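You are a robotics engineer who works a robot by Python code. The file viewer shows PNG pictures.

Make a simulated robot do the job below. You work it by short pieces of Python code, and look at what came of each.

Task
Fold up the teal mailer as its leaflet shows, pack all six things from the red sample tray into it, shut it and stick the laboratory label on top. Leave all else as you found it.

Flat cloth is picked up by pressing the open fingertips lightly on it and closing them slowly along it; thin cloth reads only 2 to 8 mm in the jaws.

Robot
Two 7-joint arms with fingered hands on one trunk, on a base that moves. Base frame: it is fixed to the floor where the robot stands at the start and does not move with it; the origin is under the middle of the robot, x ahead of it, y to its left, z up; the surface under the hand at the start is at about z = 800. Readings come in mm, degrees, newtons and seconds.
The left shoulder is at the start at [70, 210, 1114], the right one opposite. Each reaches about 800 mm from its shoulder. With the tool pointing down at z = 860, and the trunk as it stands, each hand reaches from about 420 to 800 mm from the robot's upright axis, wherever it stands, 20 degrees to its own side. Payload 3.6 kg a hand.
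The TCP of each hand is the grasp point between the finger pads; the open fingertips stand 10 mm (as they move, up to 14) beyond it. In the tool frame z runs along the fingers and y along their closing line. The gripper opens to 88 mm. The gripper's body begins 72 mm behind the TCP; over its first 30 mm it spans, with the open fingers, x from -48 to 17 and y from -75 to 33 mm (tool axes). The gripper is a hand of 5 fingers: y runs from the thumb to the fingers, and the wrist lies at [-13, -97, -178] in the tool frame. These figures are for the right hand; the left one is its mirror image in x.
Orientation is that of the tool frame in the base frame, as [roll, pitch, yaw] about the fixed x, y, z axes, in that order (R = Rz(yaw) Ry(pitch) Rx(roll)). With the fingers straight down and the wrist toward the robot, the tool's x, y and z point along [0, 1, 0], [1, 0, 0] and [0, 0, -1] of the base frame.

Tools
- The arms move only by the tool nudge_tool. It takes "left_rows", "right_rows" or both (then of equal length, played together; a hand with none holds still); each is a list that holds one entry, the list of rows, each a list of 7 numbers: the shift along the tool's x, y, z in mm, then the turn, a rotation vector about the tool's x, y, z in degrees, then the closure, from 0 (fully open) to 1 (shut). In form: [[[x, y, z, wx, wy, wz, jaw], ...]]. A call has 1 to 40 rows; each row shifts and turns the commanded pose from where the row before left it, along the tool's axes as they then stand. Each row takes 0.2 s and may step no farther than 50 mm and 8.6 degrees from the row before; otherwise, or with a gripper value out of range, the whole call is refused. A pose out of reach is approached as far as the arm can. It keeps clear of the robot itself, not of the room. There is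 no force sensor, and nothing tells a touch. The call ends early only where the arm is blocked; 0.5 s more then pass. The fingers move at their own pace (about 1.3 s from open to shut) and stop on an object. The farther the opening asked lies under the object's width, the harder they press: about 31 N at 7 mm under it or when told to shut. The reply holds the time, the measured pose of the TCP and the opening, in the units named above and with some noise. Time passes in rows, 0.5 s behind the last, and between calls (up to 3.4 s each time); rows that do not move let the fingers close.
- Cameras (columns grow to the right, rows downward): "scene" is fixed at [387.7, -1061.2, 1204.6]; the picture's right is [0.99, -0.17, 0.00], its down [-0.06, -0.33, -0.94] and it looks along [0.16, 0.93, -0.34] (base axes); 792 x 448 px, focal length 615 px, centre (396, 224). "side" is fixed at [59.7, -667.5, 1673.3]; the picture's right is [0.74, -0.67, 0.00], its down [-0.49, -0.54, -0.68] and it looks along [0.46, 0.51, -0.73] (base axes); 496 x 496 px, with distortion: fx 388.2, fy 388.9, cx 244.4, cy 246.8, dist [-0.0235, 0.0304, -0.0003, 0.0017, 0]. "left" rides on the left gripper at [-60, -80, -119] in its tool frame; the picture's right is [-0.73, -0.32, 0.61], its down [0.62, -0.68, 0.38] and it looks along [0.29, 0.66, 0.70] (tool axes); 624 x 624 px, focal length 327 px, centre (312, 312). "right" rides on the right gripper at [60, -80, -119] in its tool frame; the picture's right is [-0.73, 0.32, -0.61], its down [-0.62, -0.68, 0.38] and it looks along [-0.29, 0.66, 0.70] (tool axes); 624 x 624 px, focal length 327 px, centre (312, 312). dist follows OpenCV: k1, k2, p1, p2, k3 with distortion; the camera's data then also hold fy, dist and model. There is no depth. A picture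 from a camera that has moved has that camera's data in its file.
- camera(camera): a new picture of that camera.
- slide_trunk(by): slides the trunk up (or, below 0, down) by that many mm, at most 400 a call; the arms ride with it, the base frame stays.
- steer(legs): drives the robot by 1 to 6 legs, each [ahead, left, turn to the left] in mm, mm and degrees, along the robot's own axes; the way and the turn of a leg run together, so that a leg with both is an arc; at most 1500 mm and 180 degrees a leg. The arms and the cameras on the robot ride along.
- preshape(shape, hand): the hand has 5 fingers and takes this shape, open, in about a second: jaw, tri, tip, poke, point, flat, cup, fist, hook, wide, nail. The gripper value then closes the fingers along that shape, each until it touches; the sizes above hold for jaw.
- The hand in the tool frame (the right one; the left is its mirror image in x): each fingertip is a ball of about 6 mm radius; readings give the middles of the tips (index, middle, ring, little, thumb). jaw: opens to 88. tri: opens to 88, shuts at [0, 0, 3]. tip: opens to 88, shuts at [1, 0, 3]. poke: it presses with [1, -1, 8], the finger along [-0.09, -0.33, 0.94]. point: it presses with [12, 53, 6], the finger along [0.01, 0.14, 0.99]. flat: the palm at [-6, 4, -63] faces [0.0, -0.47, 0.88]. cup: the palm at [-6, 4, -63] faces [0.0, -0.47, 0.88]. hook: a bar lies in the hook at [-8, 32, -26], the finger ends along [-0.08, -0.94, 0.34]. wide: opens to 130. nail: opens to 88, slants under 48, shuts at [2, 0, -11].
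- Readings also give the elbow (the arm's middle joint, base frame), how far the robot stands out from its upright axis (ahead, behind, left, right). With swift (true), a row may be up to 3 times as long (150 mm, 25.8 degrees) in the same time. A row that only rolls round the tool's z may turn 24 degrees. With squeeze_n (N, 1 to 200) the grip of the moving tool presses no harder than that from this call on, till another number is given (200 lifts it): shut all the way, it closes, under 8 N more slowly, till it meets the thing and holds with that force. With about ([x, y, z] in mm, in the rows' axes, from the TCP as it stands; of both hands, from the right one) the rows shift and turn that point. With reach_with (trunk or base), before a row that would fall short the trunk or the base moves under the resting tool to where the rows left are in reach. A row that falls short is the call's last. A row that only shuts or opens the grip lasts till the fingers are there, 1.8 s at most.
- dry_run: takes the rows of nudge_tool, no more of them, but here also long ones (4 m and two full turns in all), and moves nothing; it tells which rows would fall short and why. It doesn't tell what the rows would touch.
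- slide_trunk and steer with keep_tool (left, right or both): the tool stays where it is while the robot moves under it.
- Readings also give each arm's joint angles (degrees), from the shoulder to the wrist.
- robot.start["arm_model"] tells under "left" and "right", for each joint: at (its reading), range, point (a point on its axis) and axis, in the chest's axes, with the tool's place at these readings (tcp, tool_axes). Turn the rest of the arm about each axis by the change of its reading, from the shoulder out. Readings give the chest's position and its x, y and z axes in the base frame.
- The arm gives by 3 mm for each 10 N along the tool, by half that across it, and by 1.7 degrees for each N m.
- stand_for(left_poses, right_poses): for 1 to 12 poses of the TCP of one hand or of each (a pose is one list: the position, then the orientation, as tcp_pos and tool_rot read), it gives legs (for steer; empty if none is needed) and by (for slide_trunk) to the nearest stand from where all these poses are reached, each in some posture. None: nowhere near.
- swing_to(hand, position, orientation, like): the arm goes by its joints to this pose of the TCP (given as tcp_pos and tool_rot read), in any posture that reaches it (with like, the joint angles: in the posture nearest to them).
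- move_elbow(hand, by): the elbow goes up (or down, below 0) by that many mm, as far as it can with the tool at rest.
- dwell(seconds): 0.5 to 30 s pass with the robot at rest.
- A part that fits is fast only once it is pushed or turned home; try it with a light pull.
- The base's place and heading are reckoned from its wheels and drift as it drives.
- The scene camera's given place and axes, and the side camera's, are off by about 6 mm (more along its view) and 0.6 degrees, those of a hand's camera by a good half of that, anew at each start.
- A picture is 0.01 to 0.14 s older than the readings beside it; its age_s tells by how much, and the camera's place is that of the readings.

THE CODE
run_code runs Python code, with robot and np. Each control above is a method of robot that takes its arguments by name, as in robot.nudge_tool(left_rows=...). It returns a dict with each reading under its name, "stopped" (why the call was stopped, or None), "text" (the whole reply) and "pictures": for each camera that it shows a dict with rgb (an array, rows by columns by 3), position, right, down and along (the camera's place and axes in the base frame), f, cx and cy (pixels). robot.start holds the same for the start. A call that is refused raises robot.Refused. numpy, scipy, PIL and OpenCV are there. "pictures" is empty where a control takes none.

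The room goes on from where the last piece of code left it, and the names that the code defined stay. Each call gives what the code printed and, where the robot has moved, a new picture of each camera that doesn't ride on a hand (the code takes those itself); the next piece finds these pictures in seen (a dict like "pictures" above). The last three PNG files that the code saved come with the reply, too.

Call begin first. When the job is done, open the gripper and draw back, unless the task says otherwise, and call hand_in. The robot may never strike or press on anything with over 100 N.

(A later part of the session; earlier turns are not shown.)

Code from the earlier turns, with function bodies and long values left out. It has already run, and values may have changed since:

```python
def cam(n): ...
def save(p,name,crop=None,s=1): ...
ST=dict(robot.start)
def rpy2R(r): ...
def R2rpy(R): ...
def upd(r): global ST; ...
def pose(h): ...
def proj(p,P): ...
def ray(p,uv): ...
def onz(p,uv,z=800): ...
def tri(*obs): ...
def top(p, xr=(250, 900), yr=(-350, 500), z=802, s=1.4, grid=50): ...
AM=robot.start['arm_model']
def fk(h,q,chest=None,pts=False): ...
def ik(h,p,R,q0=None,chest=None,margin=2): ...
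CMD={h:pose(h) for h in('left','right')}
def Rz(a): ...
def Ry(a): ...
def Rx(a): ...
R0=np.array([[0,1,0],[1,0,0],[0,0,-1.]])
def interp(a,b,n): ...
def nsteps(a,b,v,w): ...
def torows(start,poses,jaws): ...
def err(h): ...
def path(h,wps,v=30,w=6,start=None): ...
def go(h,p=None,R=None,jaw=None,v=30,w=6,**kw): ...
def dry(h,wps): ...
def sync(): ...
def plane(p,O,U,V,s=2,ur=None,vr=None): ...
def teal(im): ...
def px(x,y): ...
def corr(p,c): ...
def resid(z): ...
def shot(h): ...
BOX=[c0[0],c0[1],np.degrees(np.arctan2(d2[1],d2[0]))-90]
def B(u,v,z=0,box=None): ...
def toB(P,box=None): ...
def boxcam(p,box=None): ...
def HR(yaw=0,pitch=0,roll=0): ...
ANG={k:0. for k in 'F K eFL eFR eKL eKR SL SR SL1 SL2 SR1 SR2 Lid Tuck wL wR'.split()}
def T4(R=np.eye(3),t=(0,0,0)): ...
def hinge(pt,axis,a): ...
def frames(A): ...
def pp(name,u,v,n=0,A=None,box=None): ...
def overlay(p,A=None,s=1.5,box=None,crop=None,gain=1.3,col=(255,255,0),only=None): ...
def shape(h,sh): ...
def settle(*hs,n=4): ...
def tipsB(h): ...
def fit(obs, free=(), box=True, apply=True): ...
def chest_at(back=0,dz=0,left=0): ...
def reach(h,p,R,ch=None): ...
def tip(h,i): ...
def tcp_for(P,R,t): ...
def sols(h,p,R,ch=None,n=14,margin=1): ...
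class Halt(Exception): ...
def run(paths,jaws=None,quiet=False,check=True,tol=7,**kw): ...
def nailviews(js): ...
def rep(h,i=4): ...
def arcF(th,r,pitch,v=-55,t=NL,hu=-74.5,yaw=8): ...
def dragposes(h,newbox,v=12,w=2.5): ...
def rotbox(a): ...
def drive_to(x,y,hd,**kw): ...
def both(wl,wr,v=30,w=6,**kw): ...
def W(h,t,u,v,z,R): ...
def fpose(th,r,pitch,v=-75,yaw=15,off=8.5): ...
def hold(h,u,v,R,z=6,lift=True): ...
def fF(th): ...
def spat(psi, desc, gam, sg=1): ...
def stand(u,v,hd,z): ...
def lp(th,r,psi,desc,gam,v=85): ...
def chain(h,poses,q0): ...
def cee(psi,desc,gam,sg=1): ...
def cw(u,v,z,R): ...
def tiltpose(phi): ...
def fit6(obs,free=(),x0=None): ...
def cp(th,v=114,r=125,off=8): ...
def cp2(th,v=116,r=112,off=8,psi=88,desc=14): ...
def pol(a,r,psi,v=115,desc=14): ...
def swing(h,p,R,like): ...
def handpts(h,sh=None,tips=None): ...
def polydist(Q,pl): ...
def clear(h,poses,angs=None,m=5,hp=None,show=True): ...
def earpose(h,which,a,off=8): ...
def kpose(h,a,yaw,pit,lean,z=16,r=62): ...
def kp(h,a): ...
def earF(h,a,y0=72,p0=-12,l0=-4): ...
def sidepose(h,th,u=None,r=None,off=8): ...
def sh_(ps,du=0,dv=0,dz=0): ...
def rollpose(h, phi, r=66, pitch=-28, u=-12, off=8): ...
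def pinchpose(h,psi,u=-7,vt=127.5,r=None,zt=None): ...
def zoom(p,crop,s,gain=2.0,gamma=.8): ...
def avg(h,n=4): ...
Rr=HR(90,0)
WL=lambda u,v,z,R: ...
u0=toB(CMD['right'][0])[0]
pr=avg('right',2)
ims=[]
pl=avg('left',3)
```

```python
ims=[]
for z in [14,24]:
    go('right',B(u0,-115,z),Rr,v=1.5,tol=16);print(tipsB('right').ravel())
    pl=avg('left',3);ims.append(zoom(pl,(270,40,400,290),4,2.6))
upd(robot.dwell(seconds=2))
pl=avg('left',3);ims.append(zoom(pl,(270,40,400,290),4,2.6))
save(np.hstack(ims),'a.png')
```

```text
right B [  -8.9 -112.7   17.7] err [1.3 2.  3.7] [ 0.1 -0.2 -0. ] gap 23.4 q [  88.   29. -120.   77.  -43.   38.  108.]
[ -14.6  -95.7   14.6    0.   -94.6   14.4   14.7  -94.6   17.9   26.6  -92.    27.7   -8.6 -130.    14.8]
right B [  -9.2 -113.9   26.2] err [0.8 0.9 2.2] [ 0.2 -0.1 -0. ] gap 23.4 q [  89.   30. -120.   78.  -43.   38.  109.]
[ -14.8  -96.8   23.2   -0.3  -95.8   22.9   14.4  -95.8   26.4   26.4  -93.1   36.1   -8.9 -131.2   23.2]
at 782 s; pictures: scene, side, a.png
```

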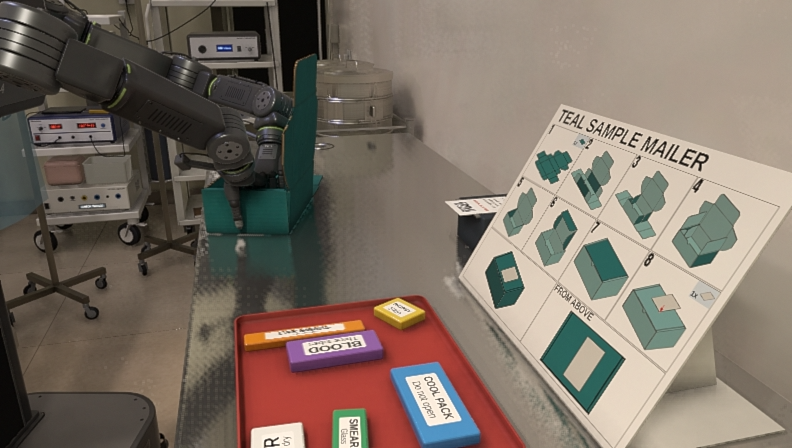

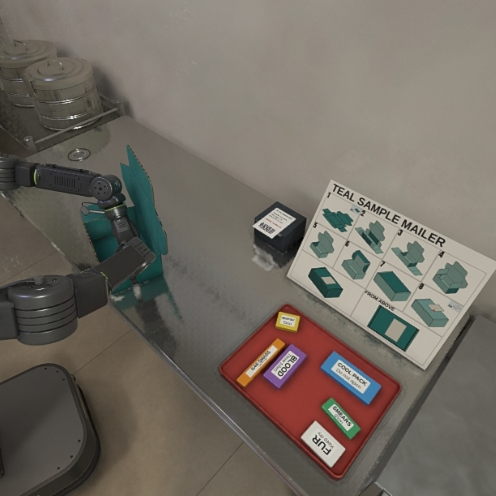

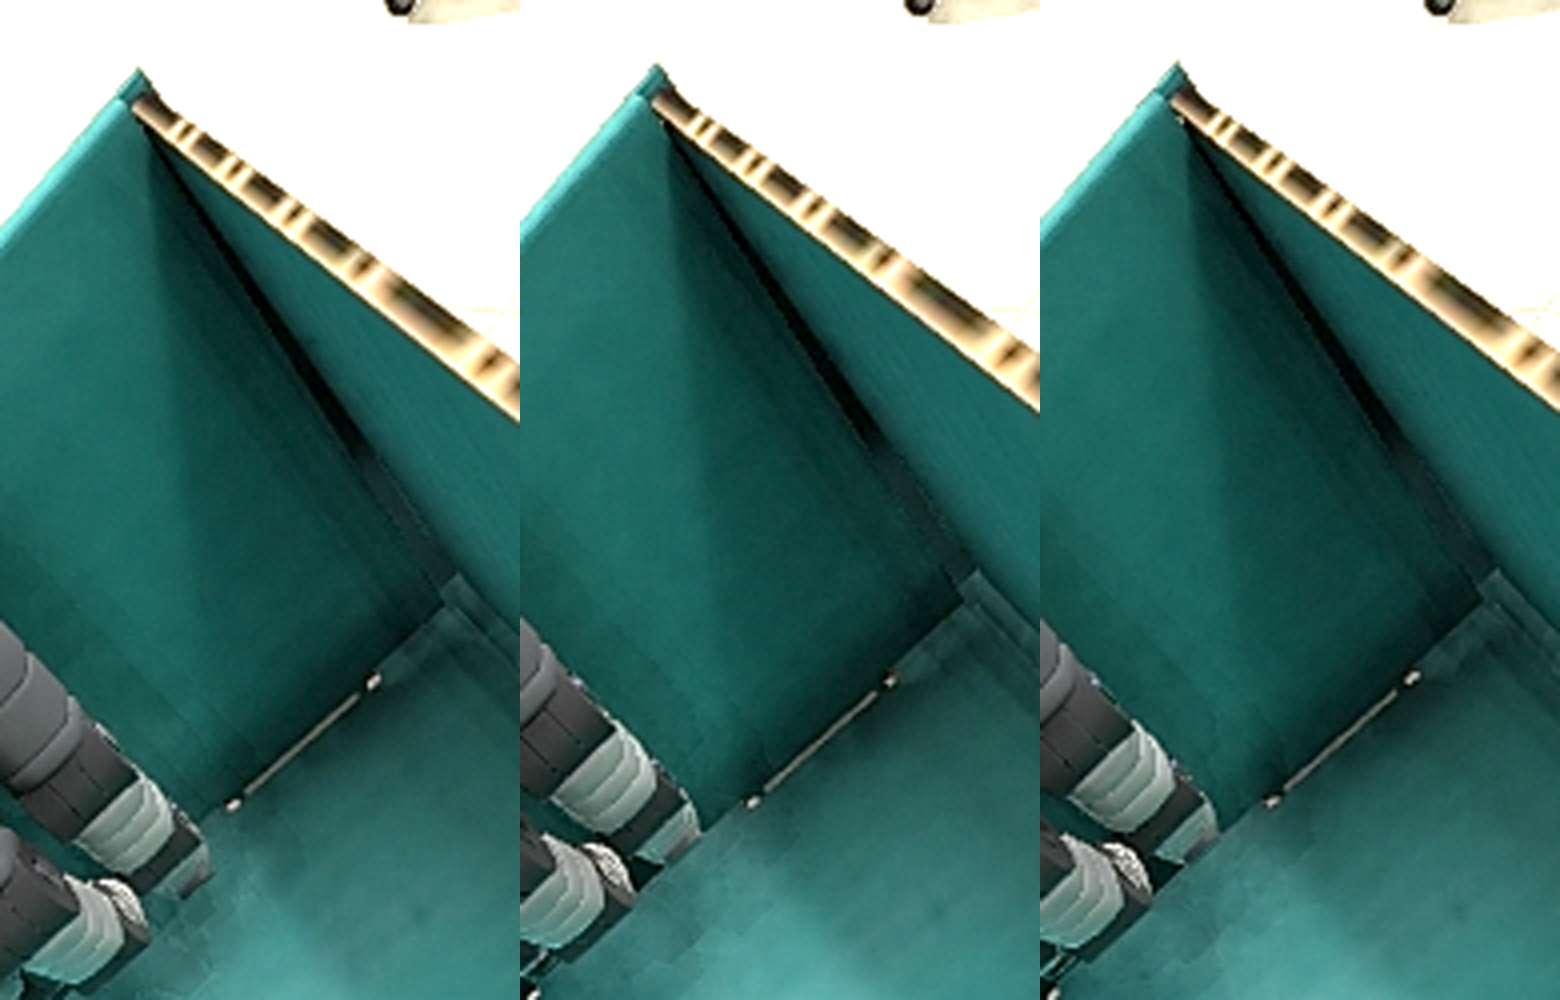

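```python
ANG.update(SR=90,SR1=90,SR2=90,K=88,F=90)
go('right',B(u0,-115,115),Rr,v=12)
pl=avg('left',3);a=zoom(pl,(120,30,440,350),3,2.4)
go('left',*WL(-20,10,125,HR(-90,0)),v=20)
pl=avg('left',2);pr=avg('right',2)
save(a,'a.png');save(np.hstack([overlay(pl,s=1.5,gain=1.6),overlay(pr,s=1.5,gain=1.6)]),'b.png')
```

```text
right B [ -11.4 -113.5  115.9] err [-1.3  1.7  0.9] [ 0.2 -0.1 -0. ] gap 23.4 q [ 100.   33. -120.   86.  -43.   43.  117.]
left B [-19.7  15.1 129. ] err [-1.5  1.6 -0.1] [-0.1 -0.1  0.2] gap 0.0 q [ 69.  32. -70.  86.  97. -70. -45.]
at 786 s; pictures: scene, side, a.png, b.png
```

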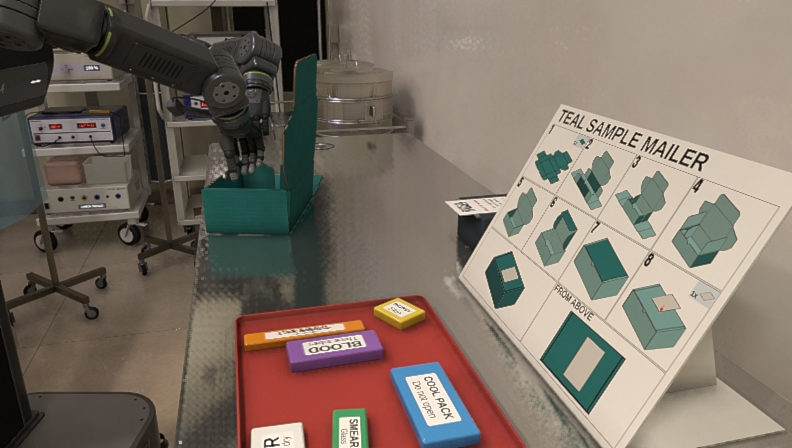

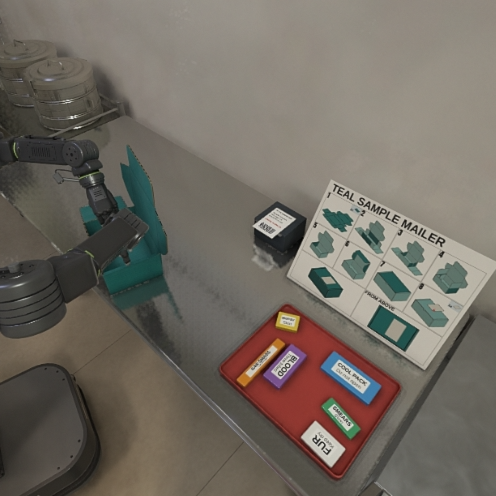

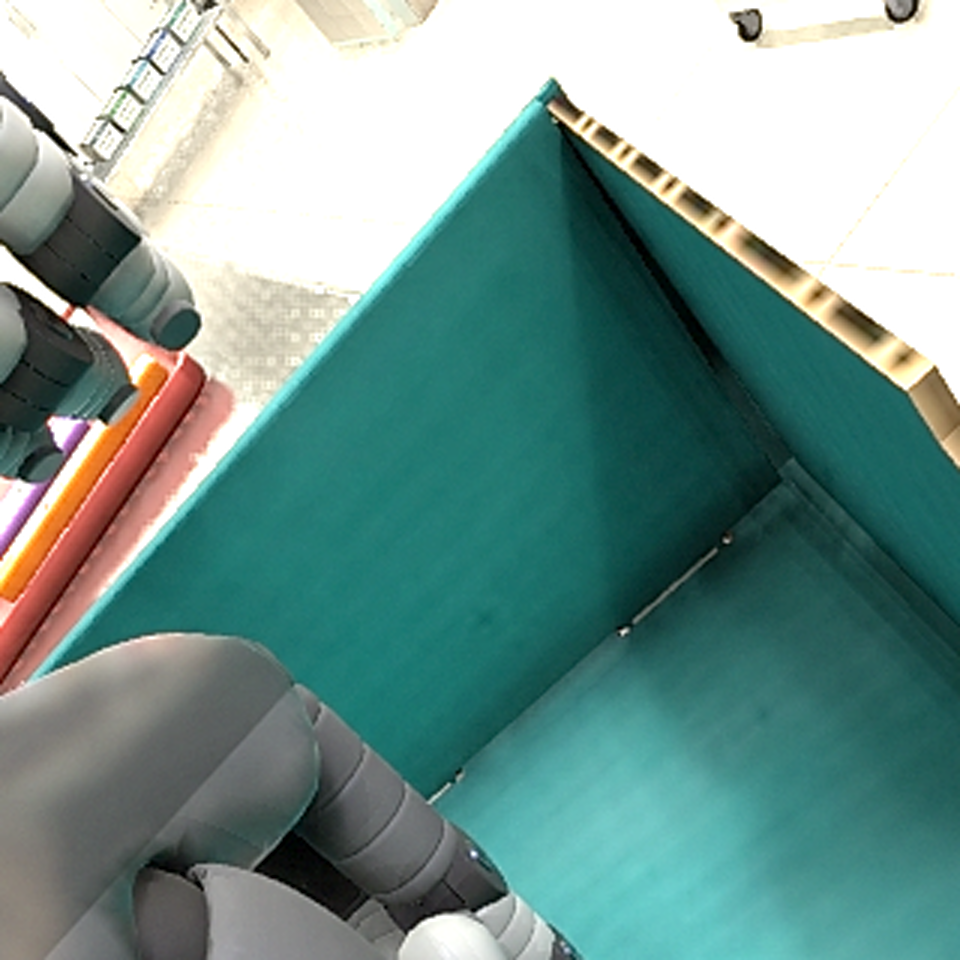

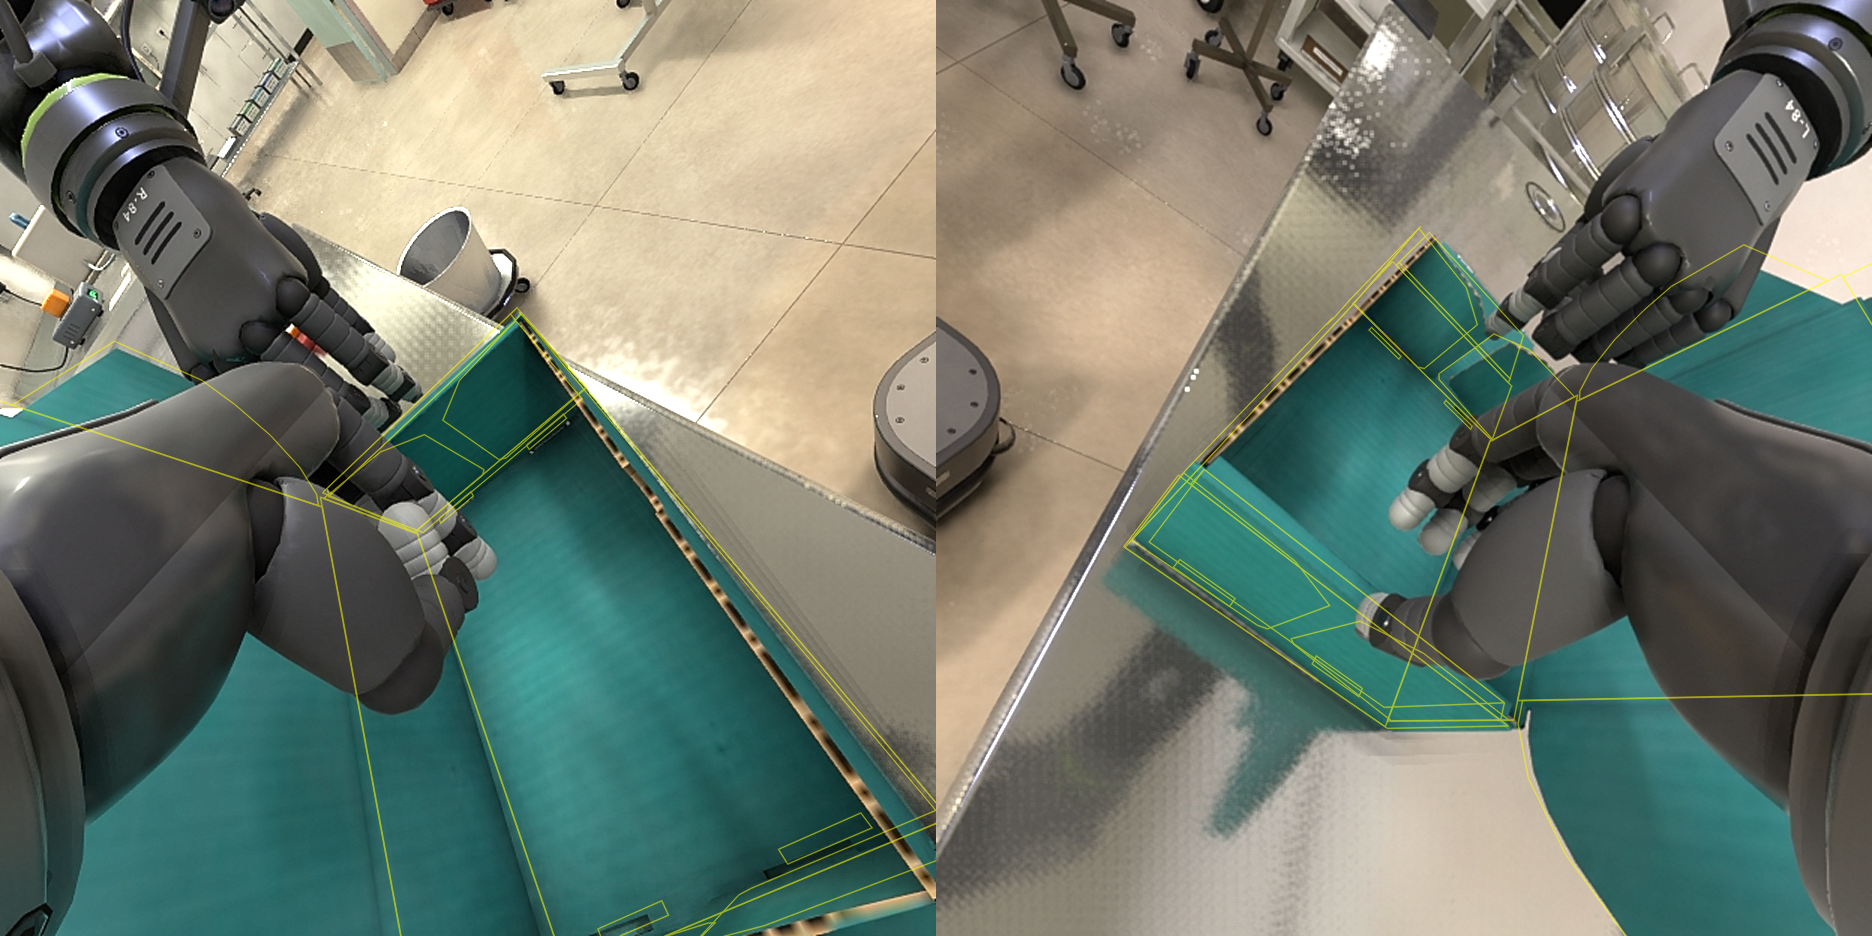

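```python
oldB=[311.3,158.1,-9.79]
E1=B(-50,-272,0,oldB);E2=B(-41.5,-301,0,oldB);print(E1,E2)
fit([(pr,'base',(-77.5,-120,-1.5),(1130-936,543),1.5),(pr,'F',(-158.5,115.5),(1432-936,238),1.5),(pr,'F',(-158.5,-115.5),(1204-936,466),1.5),(pl,'F',(-158.5,-115.5),(521,321),1.5),(pr,'base',(78.5,-120,-1.5),(1390-936,730),1.5),(pl,'F',(-158.5,115.5),(932,893),1.5)],free=['F'])
# table edge (top face edge) from pictures
for p,uv in [(pr,(1113-936,505)),(pr,(1240-936,285)),(pr,(1000-936,710)),(pl,(700,428)),(pl,(900,528))]:
    print(onz(p,np.array(uv)/1.5,800))
print(ST['robot x, y, heading'],ST['chest'] if 'chest' in ST else [k for k in ST])
```

```text
[ 215.8 -101.4  800. ] [ 219.2 -131.5  800. ]
box [321.6 156.7 -12.9] {'F': np.float64(91.5)} res [ 0.1  0.8  1.6 -0.2 -1.2  2.1 -2.1  0.2 -2.9  2.5  1.7  1.3]
[204.8  69.6 800. ]
[194.  232.6 800. ]
[211.7 -12.6 800. ]
[201.5 130.  800. ]
[193.6 221.3 800. ]
[-227.2, 210.3, -9.8] ['stopped', 'text', 't', 'left_tcp_pos', 'left_tool_rot', 'left_finger_gap', 'left_shape', 'left_fingertips', 'left_joint angles', 'left_elbow', 'right_tcp_pos', 'right_tool_rot', 'right_finger_gap', 'right_shape', 'right_fingertips', 'right_joint angles', 'right_elbow', 'trunk travel left (down, up)', 'robot x, y, heading', 'stands out', 'chest position', 'chest axes', 'pictures', 'arm_model', "right joints allow a turn about the tool's z of", "left joints allow a turn about the tool's z of", 'taken', 'right hand out of reach, approached as far as the arm can', 'left hand out of reach, approached as far as the arm can']
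at 786 s; pictures: none, as the robot has not moved
```

```python
def arc_leg(x,y,hd):
    X,Y,_=ST['robot x, y, heading'];H=np.degrees(np.arctan2(ST['chest axes'][0][1],ST['chest axes'][0][0]))
    d=(Rz(-H)@np.array([x-X,y-Y,0]))[:2];t=np.radians(hd-H)
    V=np.eye(2) if abs(t)<1e-4 else np.array([[np.sin(t),np.cos(t)-1],[1-np.cos(t),np.sin(t)]])/t
    a=np.linalg.solve(V,d);return [float(a[0]),float(a[1]),float(hd-H)]
def drive(x,y,hd,**kw):
    leg=arc_leg(x,y,hd);r=upd(robot.steer(legs=[leg],**kw));print(np.round(leg),r['stopped'],r['text'].split('t: ')[0],ST['robot x, y, heading']);settle('left','right',n=1)
TB=[307.5,140,17.]
S=B(-540,40,0,TB);print(S)
go('right',B(-12,-115,125),HR(90,0),v=12)
drive(S[0],S[1],17,keep_tool='right')
print(toB(pose('right')[0]),toB(pose('left')[0]),ST['right_joint angles'],ST['left_joint angles'],ST['chest position'])
pl=avg('left',2);pr=avg('right',2)
save(np.hstack([overlay(pl,s=1.5,gain=1.6),overlay(pr,s=1.5,gain=1.6)]),'b.png')
```

```text
[-220.6   20.4  800. ]
right B [ -14.4 -114.   126.1] err [-2.2  1.5  1.1] [-0.  -0.1  0.1] gap 23.4 q [ 103.   33. -121.   88.  -43.   41.  121.]
[  -6. -192.   27.] None  [-223.3, 24.3, 16.6]
[ -13.6 -115.3  125.6] [-67.1  53.5 129.3] [122.8, 36.6, -147.1, 111.1, -59.8, 12.8, 162.4] [69.5, 32.6, -70.5, 86.2, 97.4, -69.0, -44.9] [-218.9, 23.0, 1171.9]
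at 791 s; pictures: scene, side, b.png
```

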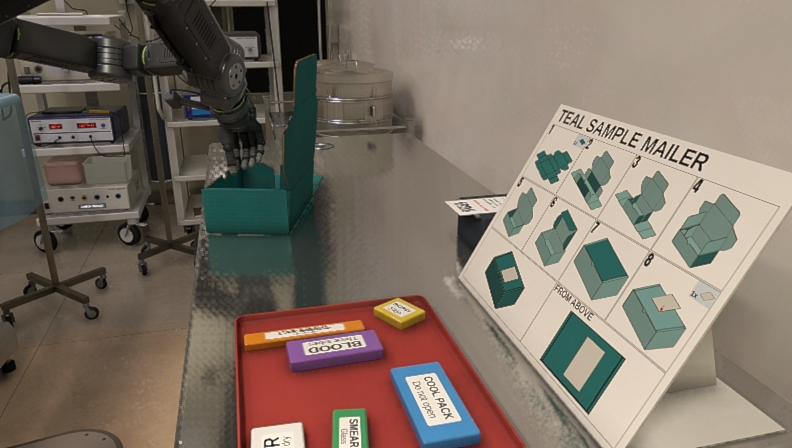

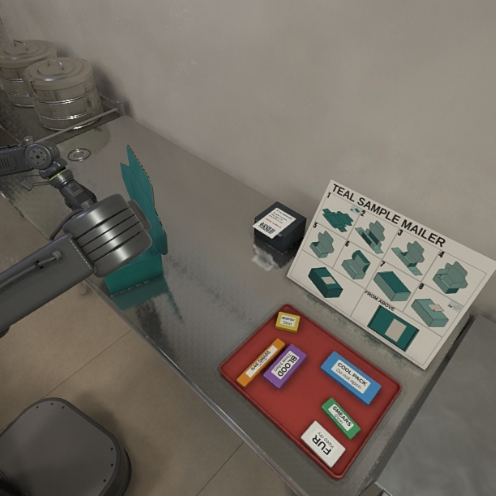

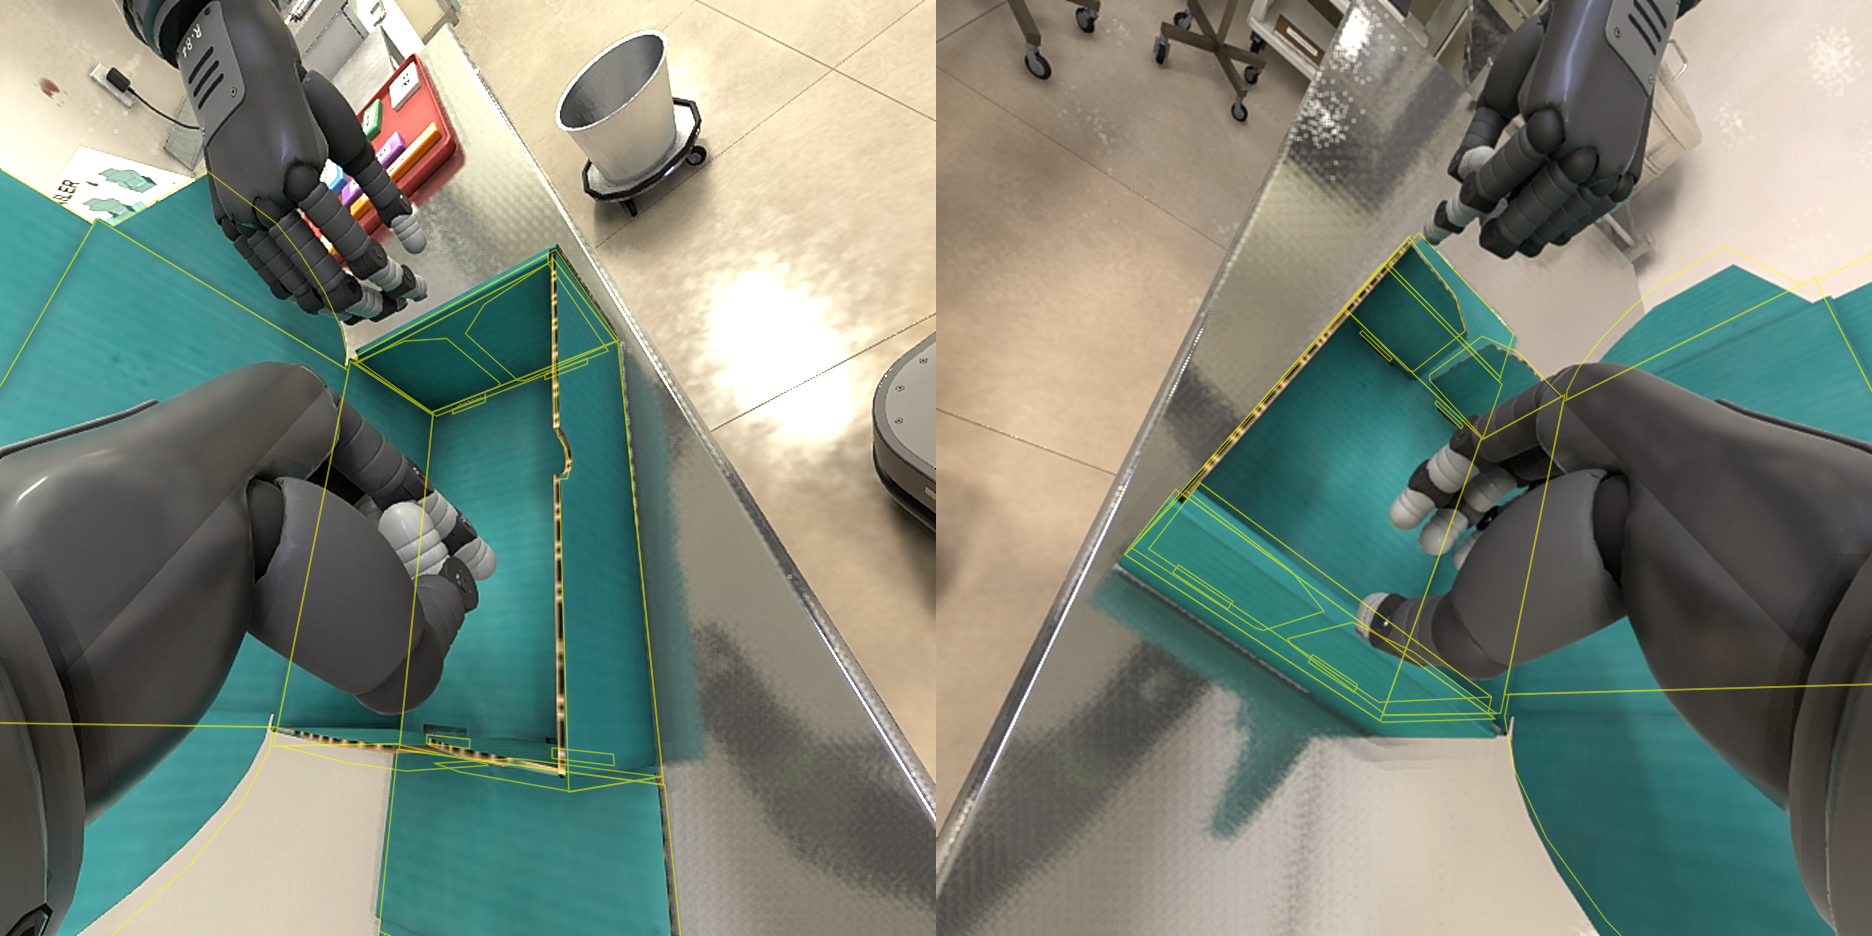

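```python
fit([(pr,'base',(-77.5,-120,-1.5),(1119-936,565),1.5),(pr,'F',(-158.5,115.5),(1411-936,242),1.5),(pr,'F',(-158.5,-115.5),(1183-936,498),1.5),(pl,'F',(-158.5,-115.5),(552,256),1.5),(pr,'base',(78.5,-120,-1.5),(1378-936,737),1.5),(pl,'F',(-158.5,115.5),(562,775),1.5),(pl,'K',(160.5,115.5),(273,730),1.5)],free=['F','K'])
Es=np.array([onz(p,np.array(uv)/1.5,800) for p,uv in [(pr,(1105-936,520)),(pr,(1228-936,278)),(pr,(1000-936,722)),(pl,(705,435)),(pl,(900,762))]])
print(Es,np.polyfit(Es[:,1],Es[:,0],1).tolist())
print(np.array(AM['right']['range']).T)
r=upd(robot.move_elbow(hand='right',by=-150));settle('right',n=1);print(ST['right_joint angles'],toB(pose('right')[0]))
```

```text
box [323.1 151.6 -13.5] {'F': np.float64(90.9), 'K': np.float64(88.4)} res [-0.6  0.9  0.4 -0.7 -0.9  0.1 -0.6 -2.2  0.  -0.2 -1.3  0.7 -0.3  1.8]
[[205.8  70.1 800. ]
 [195.4 247.  800. ]
 [209.9 -11.6 800. ]
 [199.7 145.1 800. ]
 [191.1 292.1 800. ]] [-0.06062605402725709, 209.37615600028096]
[[ -66.  -23. -147.    2. -164.  -81. -172.]
 [ 170.  147.  147.  144.  164.   81.  172.]]
[117.7, 41.9, -138.9, 111.1, -73.7, 19.3, 172.3] [ -15.  -110.8  125.6]
at 793 s; pictures: scene, side
```

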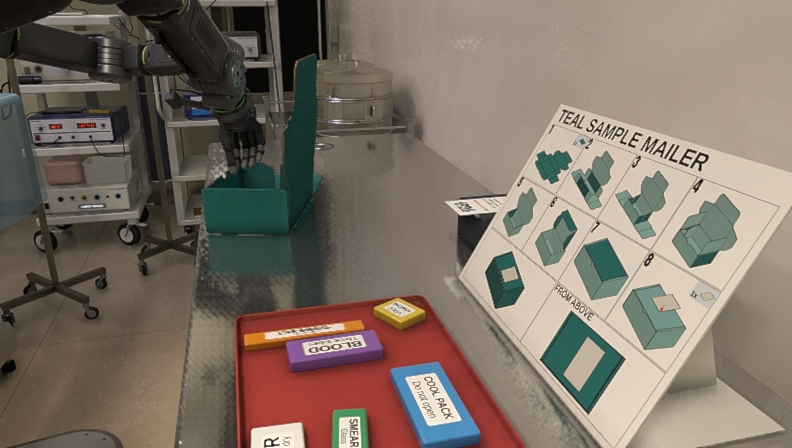

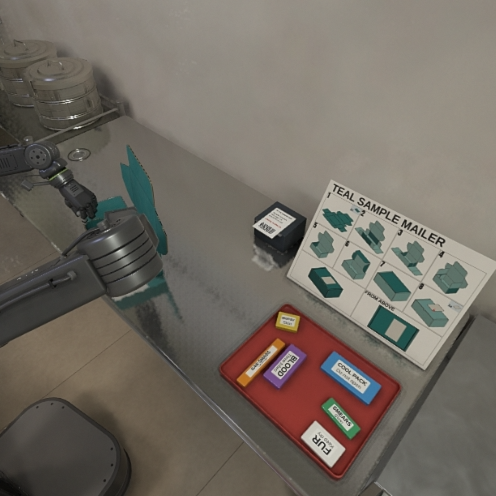

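```python
def HRb(b,yaw=0,pitch=0,roll=0): return Rz(b[2]+yaw)@Ry(pitch)@Rx(roll)@R0
TB=[308.5,140,16.5]
poses=[(B(-10,-115,125),HR(90,0)),(B(-10,-115,70),HR(90,0)),(B(-10,-115,70,TB),HRb(TB,90,0)),(B(-10,-115,125,TB),HRb(TB,90,0)),(B(-10,5,125,TB),HRb(TB,90,0)),(B(-10,5,5,TB),HRb(TB,90,0)),(B(-10,-45,5,TB),HRb(TB,90,0))]
for s in sols('right',*poses[1])[:8]: print(s)
print()
for c in chain('right',poses,np.array([55,40,-66,100,88,-60,-55.])): print(c)
print()
for c in chain('right',poses,np.array(ST['right_joint angles'])): print(c)
```

```text
(37, array([  81.,   52., -101.,  107.,   82.,  -37.,   -5.]), array([ -41., -488.,  333.]))
(37, array([  85.,   51., -107.,  107.,   84.,  -34.,   -4.]), array([ -39., -485.,  346.]))
(36, array([ 68.,  52., -85., 107.,  78., -45.,  -7.]), array([ -51., -495.,  297.]))
(35, array([ 67.,  52., -83., 107.,  78., -46.,  -7.]), array([ -52., -496.,  293.]))
(35, array([ 67.,  52., -84., 107.,  78., -46.,  -7.]), array([ -52., -496.,  293.]))
(33, array([ 64.,  52., -79., 107.,  77., -48.,  -8.]), array([ -55., -496.,  284.]))
(31, array([ 61.,  52., -75., 107.,  76., -50.,  -9.]), array([ -58., -497.,  275.]))
(22, array([ 47.,  48., -58., 107.,  71., -59., -12.]), array([ -76., -493.,  232.]))

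(array([ 56.,  50., -60., 110.,  76., -63.,  -8.]), np.float64(0.0), array([ -61., -495.,  264.]), array([   3., -212.,  303.]))
(array([ 51.,  49., -63., 107.,  72., -57., -11.]), np.float64(0.0), array([ -70., -495.,  244.]), array([   3., -212.,  248.]))
(array([ 55.,  40., -57.,  81.,  94., -74., -60.]), np.float64(0.0), array([ -59., -445.,  240.]), array([  97., -197.,  248.]))
(array([ 62.,  42., -59.,  85.,  98., -77., -56.]), np.float64(0.0), array([ -47., -449.,  269.]), array([  97., -197.,  303.]))
(array([ 65.,  28., -64.,  83.,  91., -73., -43.]), np.float64(0.0), array([ -47., -370.,  262.]), array([ 37., -93., 303.]))
(array([ 55.,  24., -67.,  73.,  87., -63., -55.]), np.float64(0.0), array([ -71., -363.,  214.]), array([ 37., -93., 183.]))
(array([ 54.,  30., -65.,  75.,  91., -65., -60.]), np.float64(0.0), array([ -67., -397.,  217.]), array([  62., -136.,  183.]))

(array([ 118.,   42., -141.,  110.,  -69.,   18.,  168.]), np.float64(0.0), array([ -45., -450.,  466.]), array([   3., -212.,  303.]))
(array([ 111.,   38., -143.,  106.,  -73.,   11.,  168.]), np.float64(1.4), array([ -35., -430.,  439.]), array([   4., -212.,  248.]))
(array([  91.,   42., -115.,   81.,  -46.,   48.,  106.]), np.float64(0.0), array([ -28., -435.,  364.]), array([  97., -197.,  248.]))
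(array([  98.,   44., -115.,   85.,  -46.,   52.,  111.]), np.float64(0.0), array([ -30., -445.,  393.]), array([  97., -197.,  303.]))
(array([  98.,   28., -116.,   83.,  -47.,   43.,  123.]), np.float64(0.0), array([ -29., -361.,  400.]), array([ 37., -93., 303.]))
(array([  83.,   24., -116.,   73.,  -48.,   38.,  113.]), np.float64(0.0), array([ -35., -339.,  324.]), array([ 37., -93., 183.]))
(array([  83.,   30., -115.,   75.,  -48.,   40.,  108.]), np.float64(0.0), array([ -30., -375.,  324.]), array([  62., -136.,  183.]))
at 793 s; pictures: none, as the robot has not moved
```

```python
def swingcheck(h,qa,qb,m=25):
    ps=[fk(h,qa+(qb-qa)*s)[:2] for s in np.linspace(0,1,15)]
    nm,P,r=handpts(h);Wd=np.concatenate([toB(p+P@R_.T) for p,R_ in ps]);print('hand range',Wd.min(0),Wd.max(0))
    return clear(h,ps,m=m)
qa0=np.array(ST['right_joint angles'])
for pos,Rr_ in [((-15,-200,170),HR(100,-10)),((-30,-230,180),HR(100,-15))]:
    qa,ea=ik('right',B(*pos),Rr_,qa0,margin=2);qb,eb=ik('right',B(*pos),Rr_,np.array([75,52,-90,107,80,-42,-5.]),margin=6)
    print(qa.round(0),ea,qb.round(0),eb);swingcheck('right',qa,qb)
    dry('right',[(B(*pos),Rr_)])
```

```text
[ 115.   71. -128.  117.  -54.   35.  132.] 0.004458342844474907 [ 74.  74. -80. 117. 111. -47. -39.] 0.003698806295828335
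hand range [ -67.2 -322.3  163.1] [ 122.7 -108.   333. ]
right 15 poses; ring/wR:-3.0@11, index_tip/wR:-2.7@10, thumb_tip/wR:-2.3@10, index/wR:-1.9@10, middle_tip/wR:-1.6@11, little_tip/wR:-1.6@12, little/wR:-1.3@12, middle/wR:-1.0@11, ring_tip/wR:-0.8@11, thumb/wR:0.2@10, middle/Tuck:9.3@7, ring/Tuck:9.7@6, ring_tip/Tuck:9.8@6, middle_tip/Tuck:10.5@7, index_tip/Tuck:13.0@7, index/Tuck:13.0@8, little/Tuck:15.6@6, little_tip/Tuck:15.8@6, index_tip/Lid:16.7@8, index/Lid:19.3@8, middle_tip/Lid:24.3@8
every row is in reach
right fingertips at the last pose, as now bent (base frame): [[258.0, -21.0, 971.0], [272.0, -22.0, 971.0], [286.0, -23.0, 973.0], [299.0, -23.0, 984.0], [261.0, -56.0, 964.0]]
[ 119.   81. -130.  121.  -51.   37.  125.] 0.004832583346978383 [ 74.  83. -81. 121. 121. -43. -49.] 0.0052995682790719706
hand range [ -80.4 -365.4  169.1] [ 114.2 -153.9  339.3]
right 15 poses; middle_tip/wR:12.0@10, index_tip/wR:13.1@10, middle/wR:14.4@10, index/wR:15.3@10, ring/wR:16.0@11, ring_tip/wR:19.2@11, little_tip/wR:24.6@11, little/wR:24.8@11
every row is in reach
right fingertips at the last pose, as now bent (base frame): [[237.0, -46.0, 982.0], [251.0, -47.0, 982.0], [265.0, -49.0, 985.0], [278.0, -50.0, 995.0], [240.0, -81.0, 973.0]]
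at 793 s; pictures: scene, side
```

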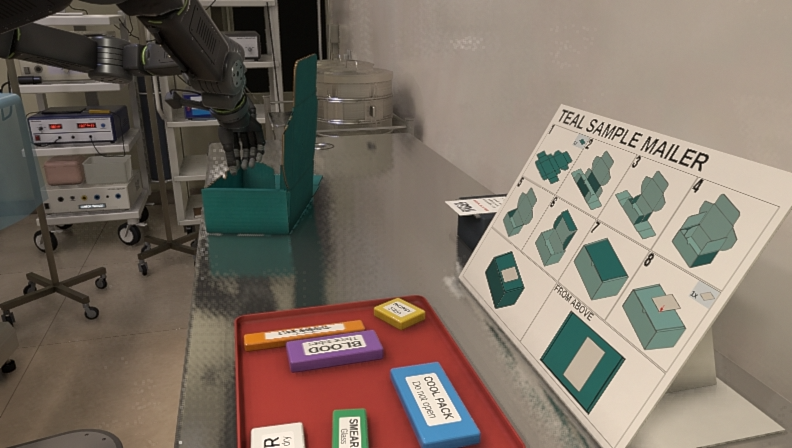

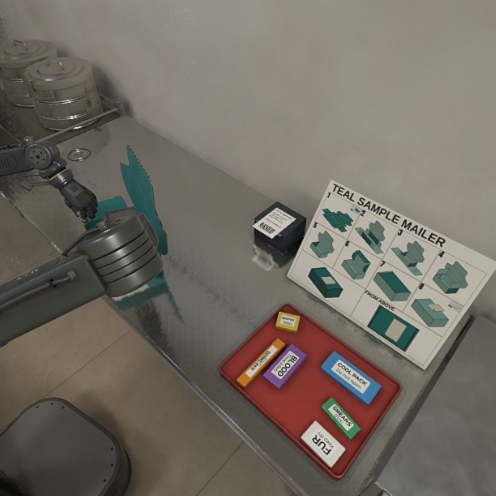

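```python
pos,Rr_=(-45,-300,180),HR(100,-15)
go('right',B(*pos),Rr_,v=25)
qa=np.array(ST['right_joint angles']);qb,eb=ik('right',B(*pos),Rr_,np.array([75,80,-85,120,120,-42,-45.]),margin=6);print(qb,eb)
res=swingcheck('right',qa,qb,m=50)
if not res:
    swing('right',B(*pos),Rr_,qb)
    dry('right',poses[:4])
```

```text
right B [ -43.1 -300.2  182.7] err [ 1.8 -0.7  2.7] [ 0.1 -0.3  0. ] gap 23.4 q [ 117.   98. -123.  125.  -55.   51.  122.]
[ 76.3  95.9 -86.4 124.4 130.5 -46.7 -62.5] 0.0017352005165697025
hand range [ -97.9 -439.2  166.7] [ 124.2 -227.5  363.8]
right 15 poses; 
[ 76.3  95.9 -86.4 124.4 130.5 -46.7 -62.5] 1.1654387033524216e-07 [ -46.4 -305.   173.5] [  96.  -242.2  295.6]
None [79.0, 96.5, -88.2, 125.3, 129.8, -47.2, -61.3] [ -44.8 -300.3  180.6]
every row is in reach
right fingertips at the last pose, as now bent (base frame): [[321.0, 43.0, 922.0], [335.0, 47.0, 922.0], [348.0, 51.0, 925.0], [360.0, 57.0, 935.0], [336.0, 10.0, 922.0]]
at 799 s; pictures: scene, side
```

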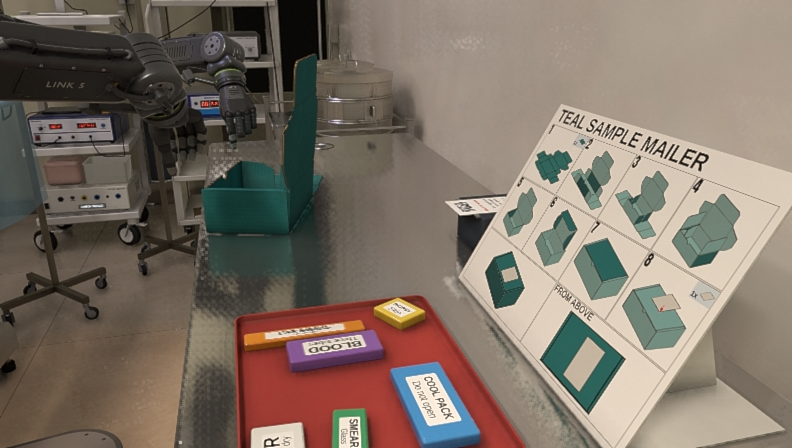

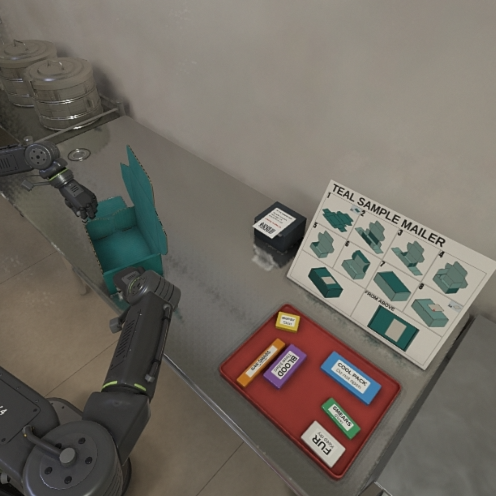

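```python
run({'right':path('right',[(B(-10,-115,125),HR(90,0))],v=25)},{'right':1-30/88})
go('right',B(-10,-115,70),v=10)
go('right',jaw=1.0,squeeze_n=14);upd(robot.dwell(seconds=1.5));print(ST['right_finger_gap'],tipsB('right').ravel())
pl=avg('left',2);pr=avg('right',2)
save(np.hstack([overlay(pl,s=1.5,gain=1.6),overlay(pr,s=1.5,gain=1.6)]),'b.png')
```

```text
right B [ -11.1 -114.3  125.2] err [-0.9  0.9  0.2] [-0.1 -0.1  0.3] gap 28.5 q [ 78.  54. -87. 111.  84. -49.  -4.]
right B [  -9.1 -113.6   71.6] err [1.2 1.1 1.6] [ 0.  -0.3  0.3] gap 28.5 q [ 72.  53. -89. 108.  79. -43.  -6.]
right B [  -9.2 -113.5   71.9] err [1.2 1.2 1.9] [ 0.  -0.3  0.3] gap 6.2 q [ 72.  53. -89. 108.  79. -43.  -6.]
4.7 [ -16.2 -108.1   69.2   -1.6 -107.    69.5   13.2 -109.3   70.5   27.6 -109.4   80.8  -10.  -124.4   68.7]
at 806 s; pictures: scene, side, b.png
```

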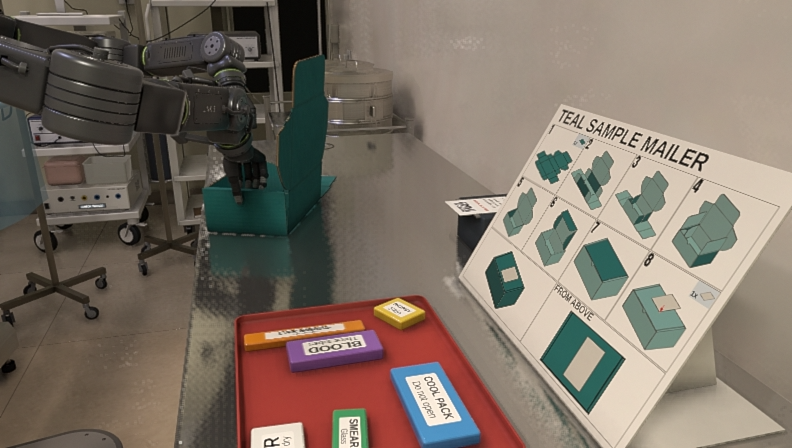

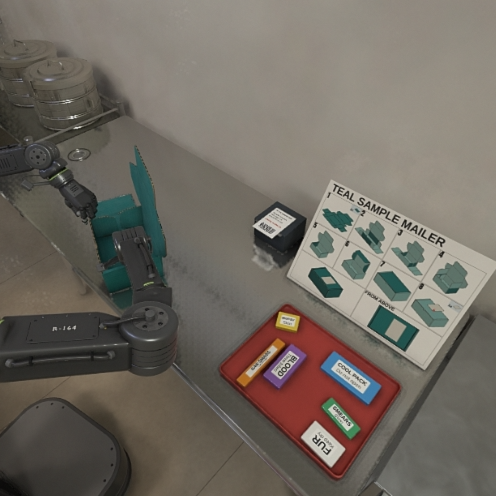

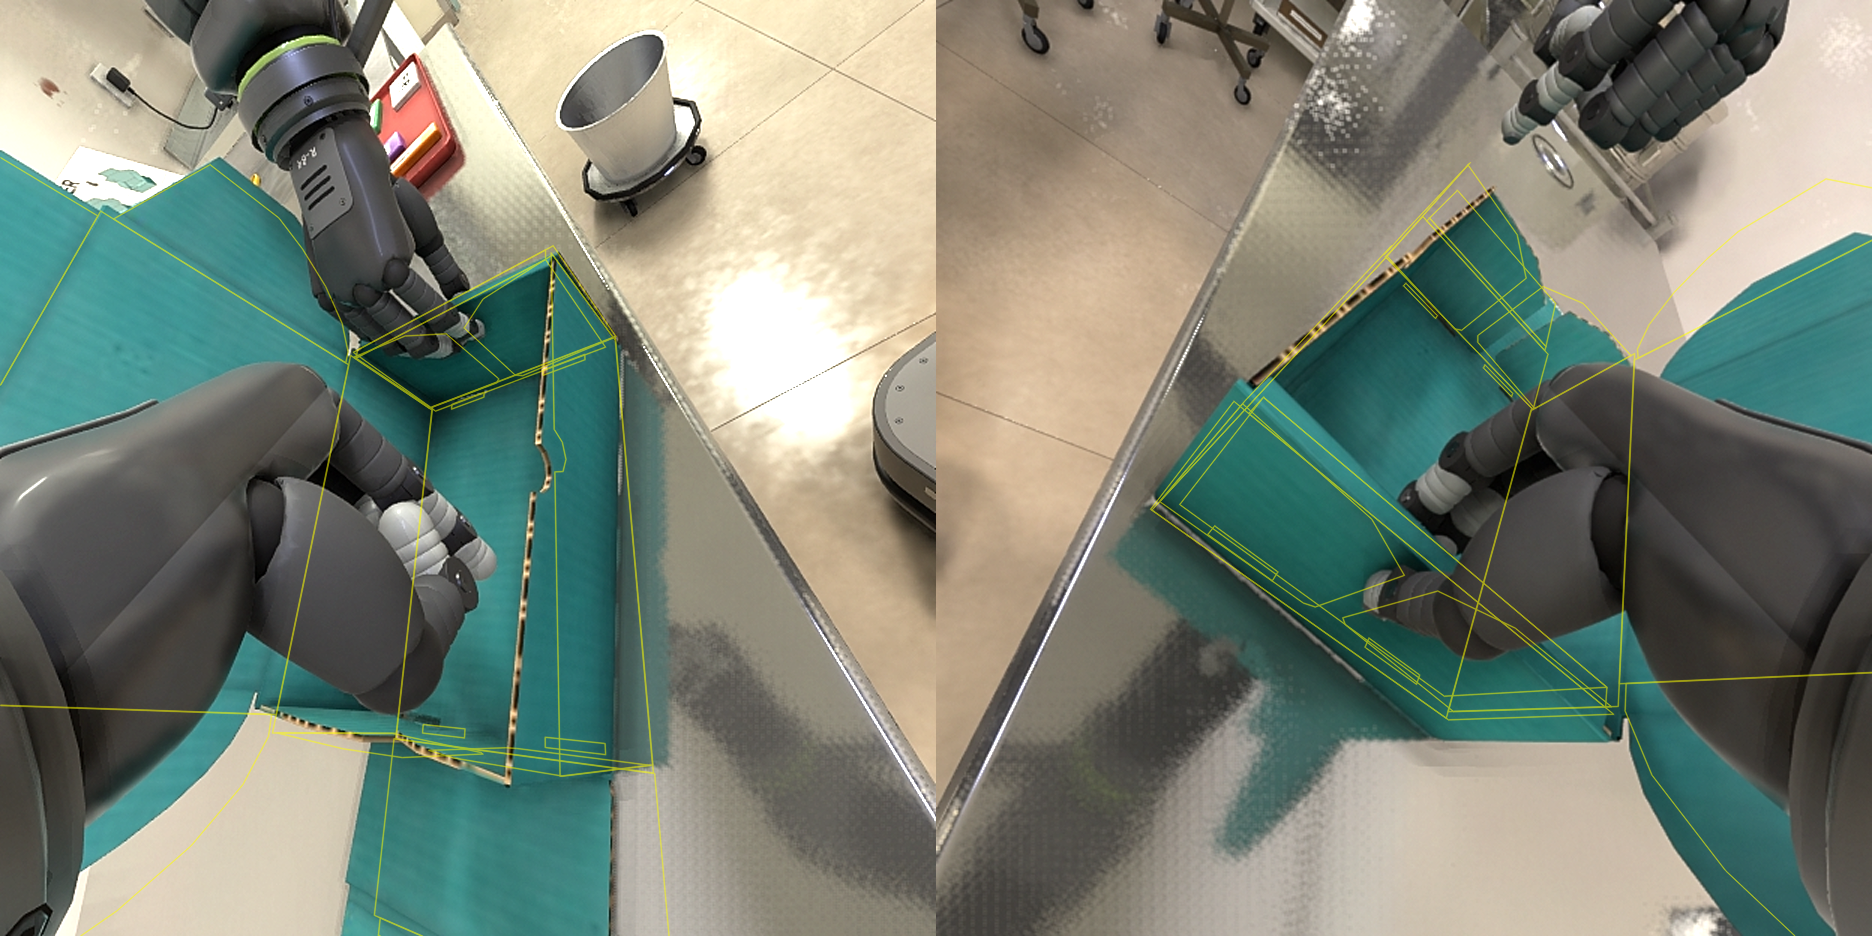

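```python
fit([(pr,'base',(-77.5,-120,-1.5),(1152-936,502),1.5),(pr,'F',(-158.5,115.5),(1493-936,190),1.5),(pr,'F',(-158.5,-115.5),(1252-936,382),1.5),(pl,'F',(-158.5,-115.5),(553,263),1.5),(pr,'base',(78.5,-120,-1.5),(1440-936,741),1.5),(pl,'F',(-158.5,115.5),(508,783),1.5),(pl,'K',(160.5,115.5),(258,707),1.5)],free=['F','K'])
def carry(hs,tb,frac=1.,n=6,dz=0,v=8,w=2,**kw):
    b0=list(BOX);P={}
    for h in hs:
        p,R_=CMD[h];loc=toB(p);Rl_=Rz(-b0[2])@R_;wp=[]
        for s in np.linspace(0,frac,n+1)[1:]:
            b=[b0[i]+(tb[i]-b0[i])*s for i in range(3)];wp.append((B(*(loc+[0,0,dz]),box=b),Rz(b[2])@Rl_))
        P[h]=wp
    if len(hs)==1: run({hs[0]:path(hs[0],P[hs[0]],v=v,w=w)},**kw)
    else: both(P['left'],P['right'],v=v,w=w,**kw)
    BOX[:]=b
carry(['right'],TB,.66)
pl=avg('left',2);pr=avg('right',2)
save(np.hstack([overlay(pl,s=1.5,gain=1.6),overlay(pr,s=1.5,gain=1.6)]),'b.png')
```

```text
box [332.  147.4 -18.8] {'F': np.float64(90.2), 'K': np.float64(89.8)} res [ 1.7 -0.7  1.2 -1.3 -0.5  1.7  0.8 -2.7 -1.9  0.4 -0.5  0.7 -0.4  1.2]
right B [  23.8 -117.5   71.3] err [0.4 0.6 1.3] [ 0.3  0.1 -0.1] gap 4.1 q [ 70.  48. -84.  91. 105. -55. -52.]
at 809 s; pictures: scene, side, b.png
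```

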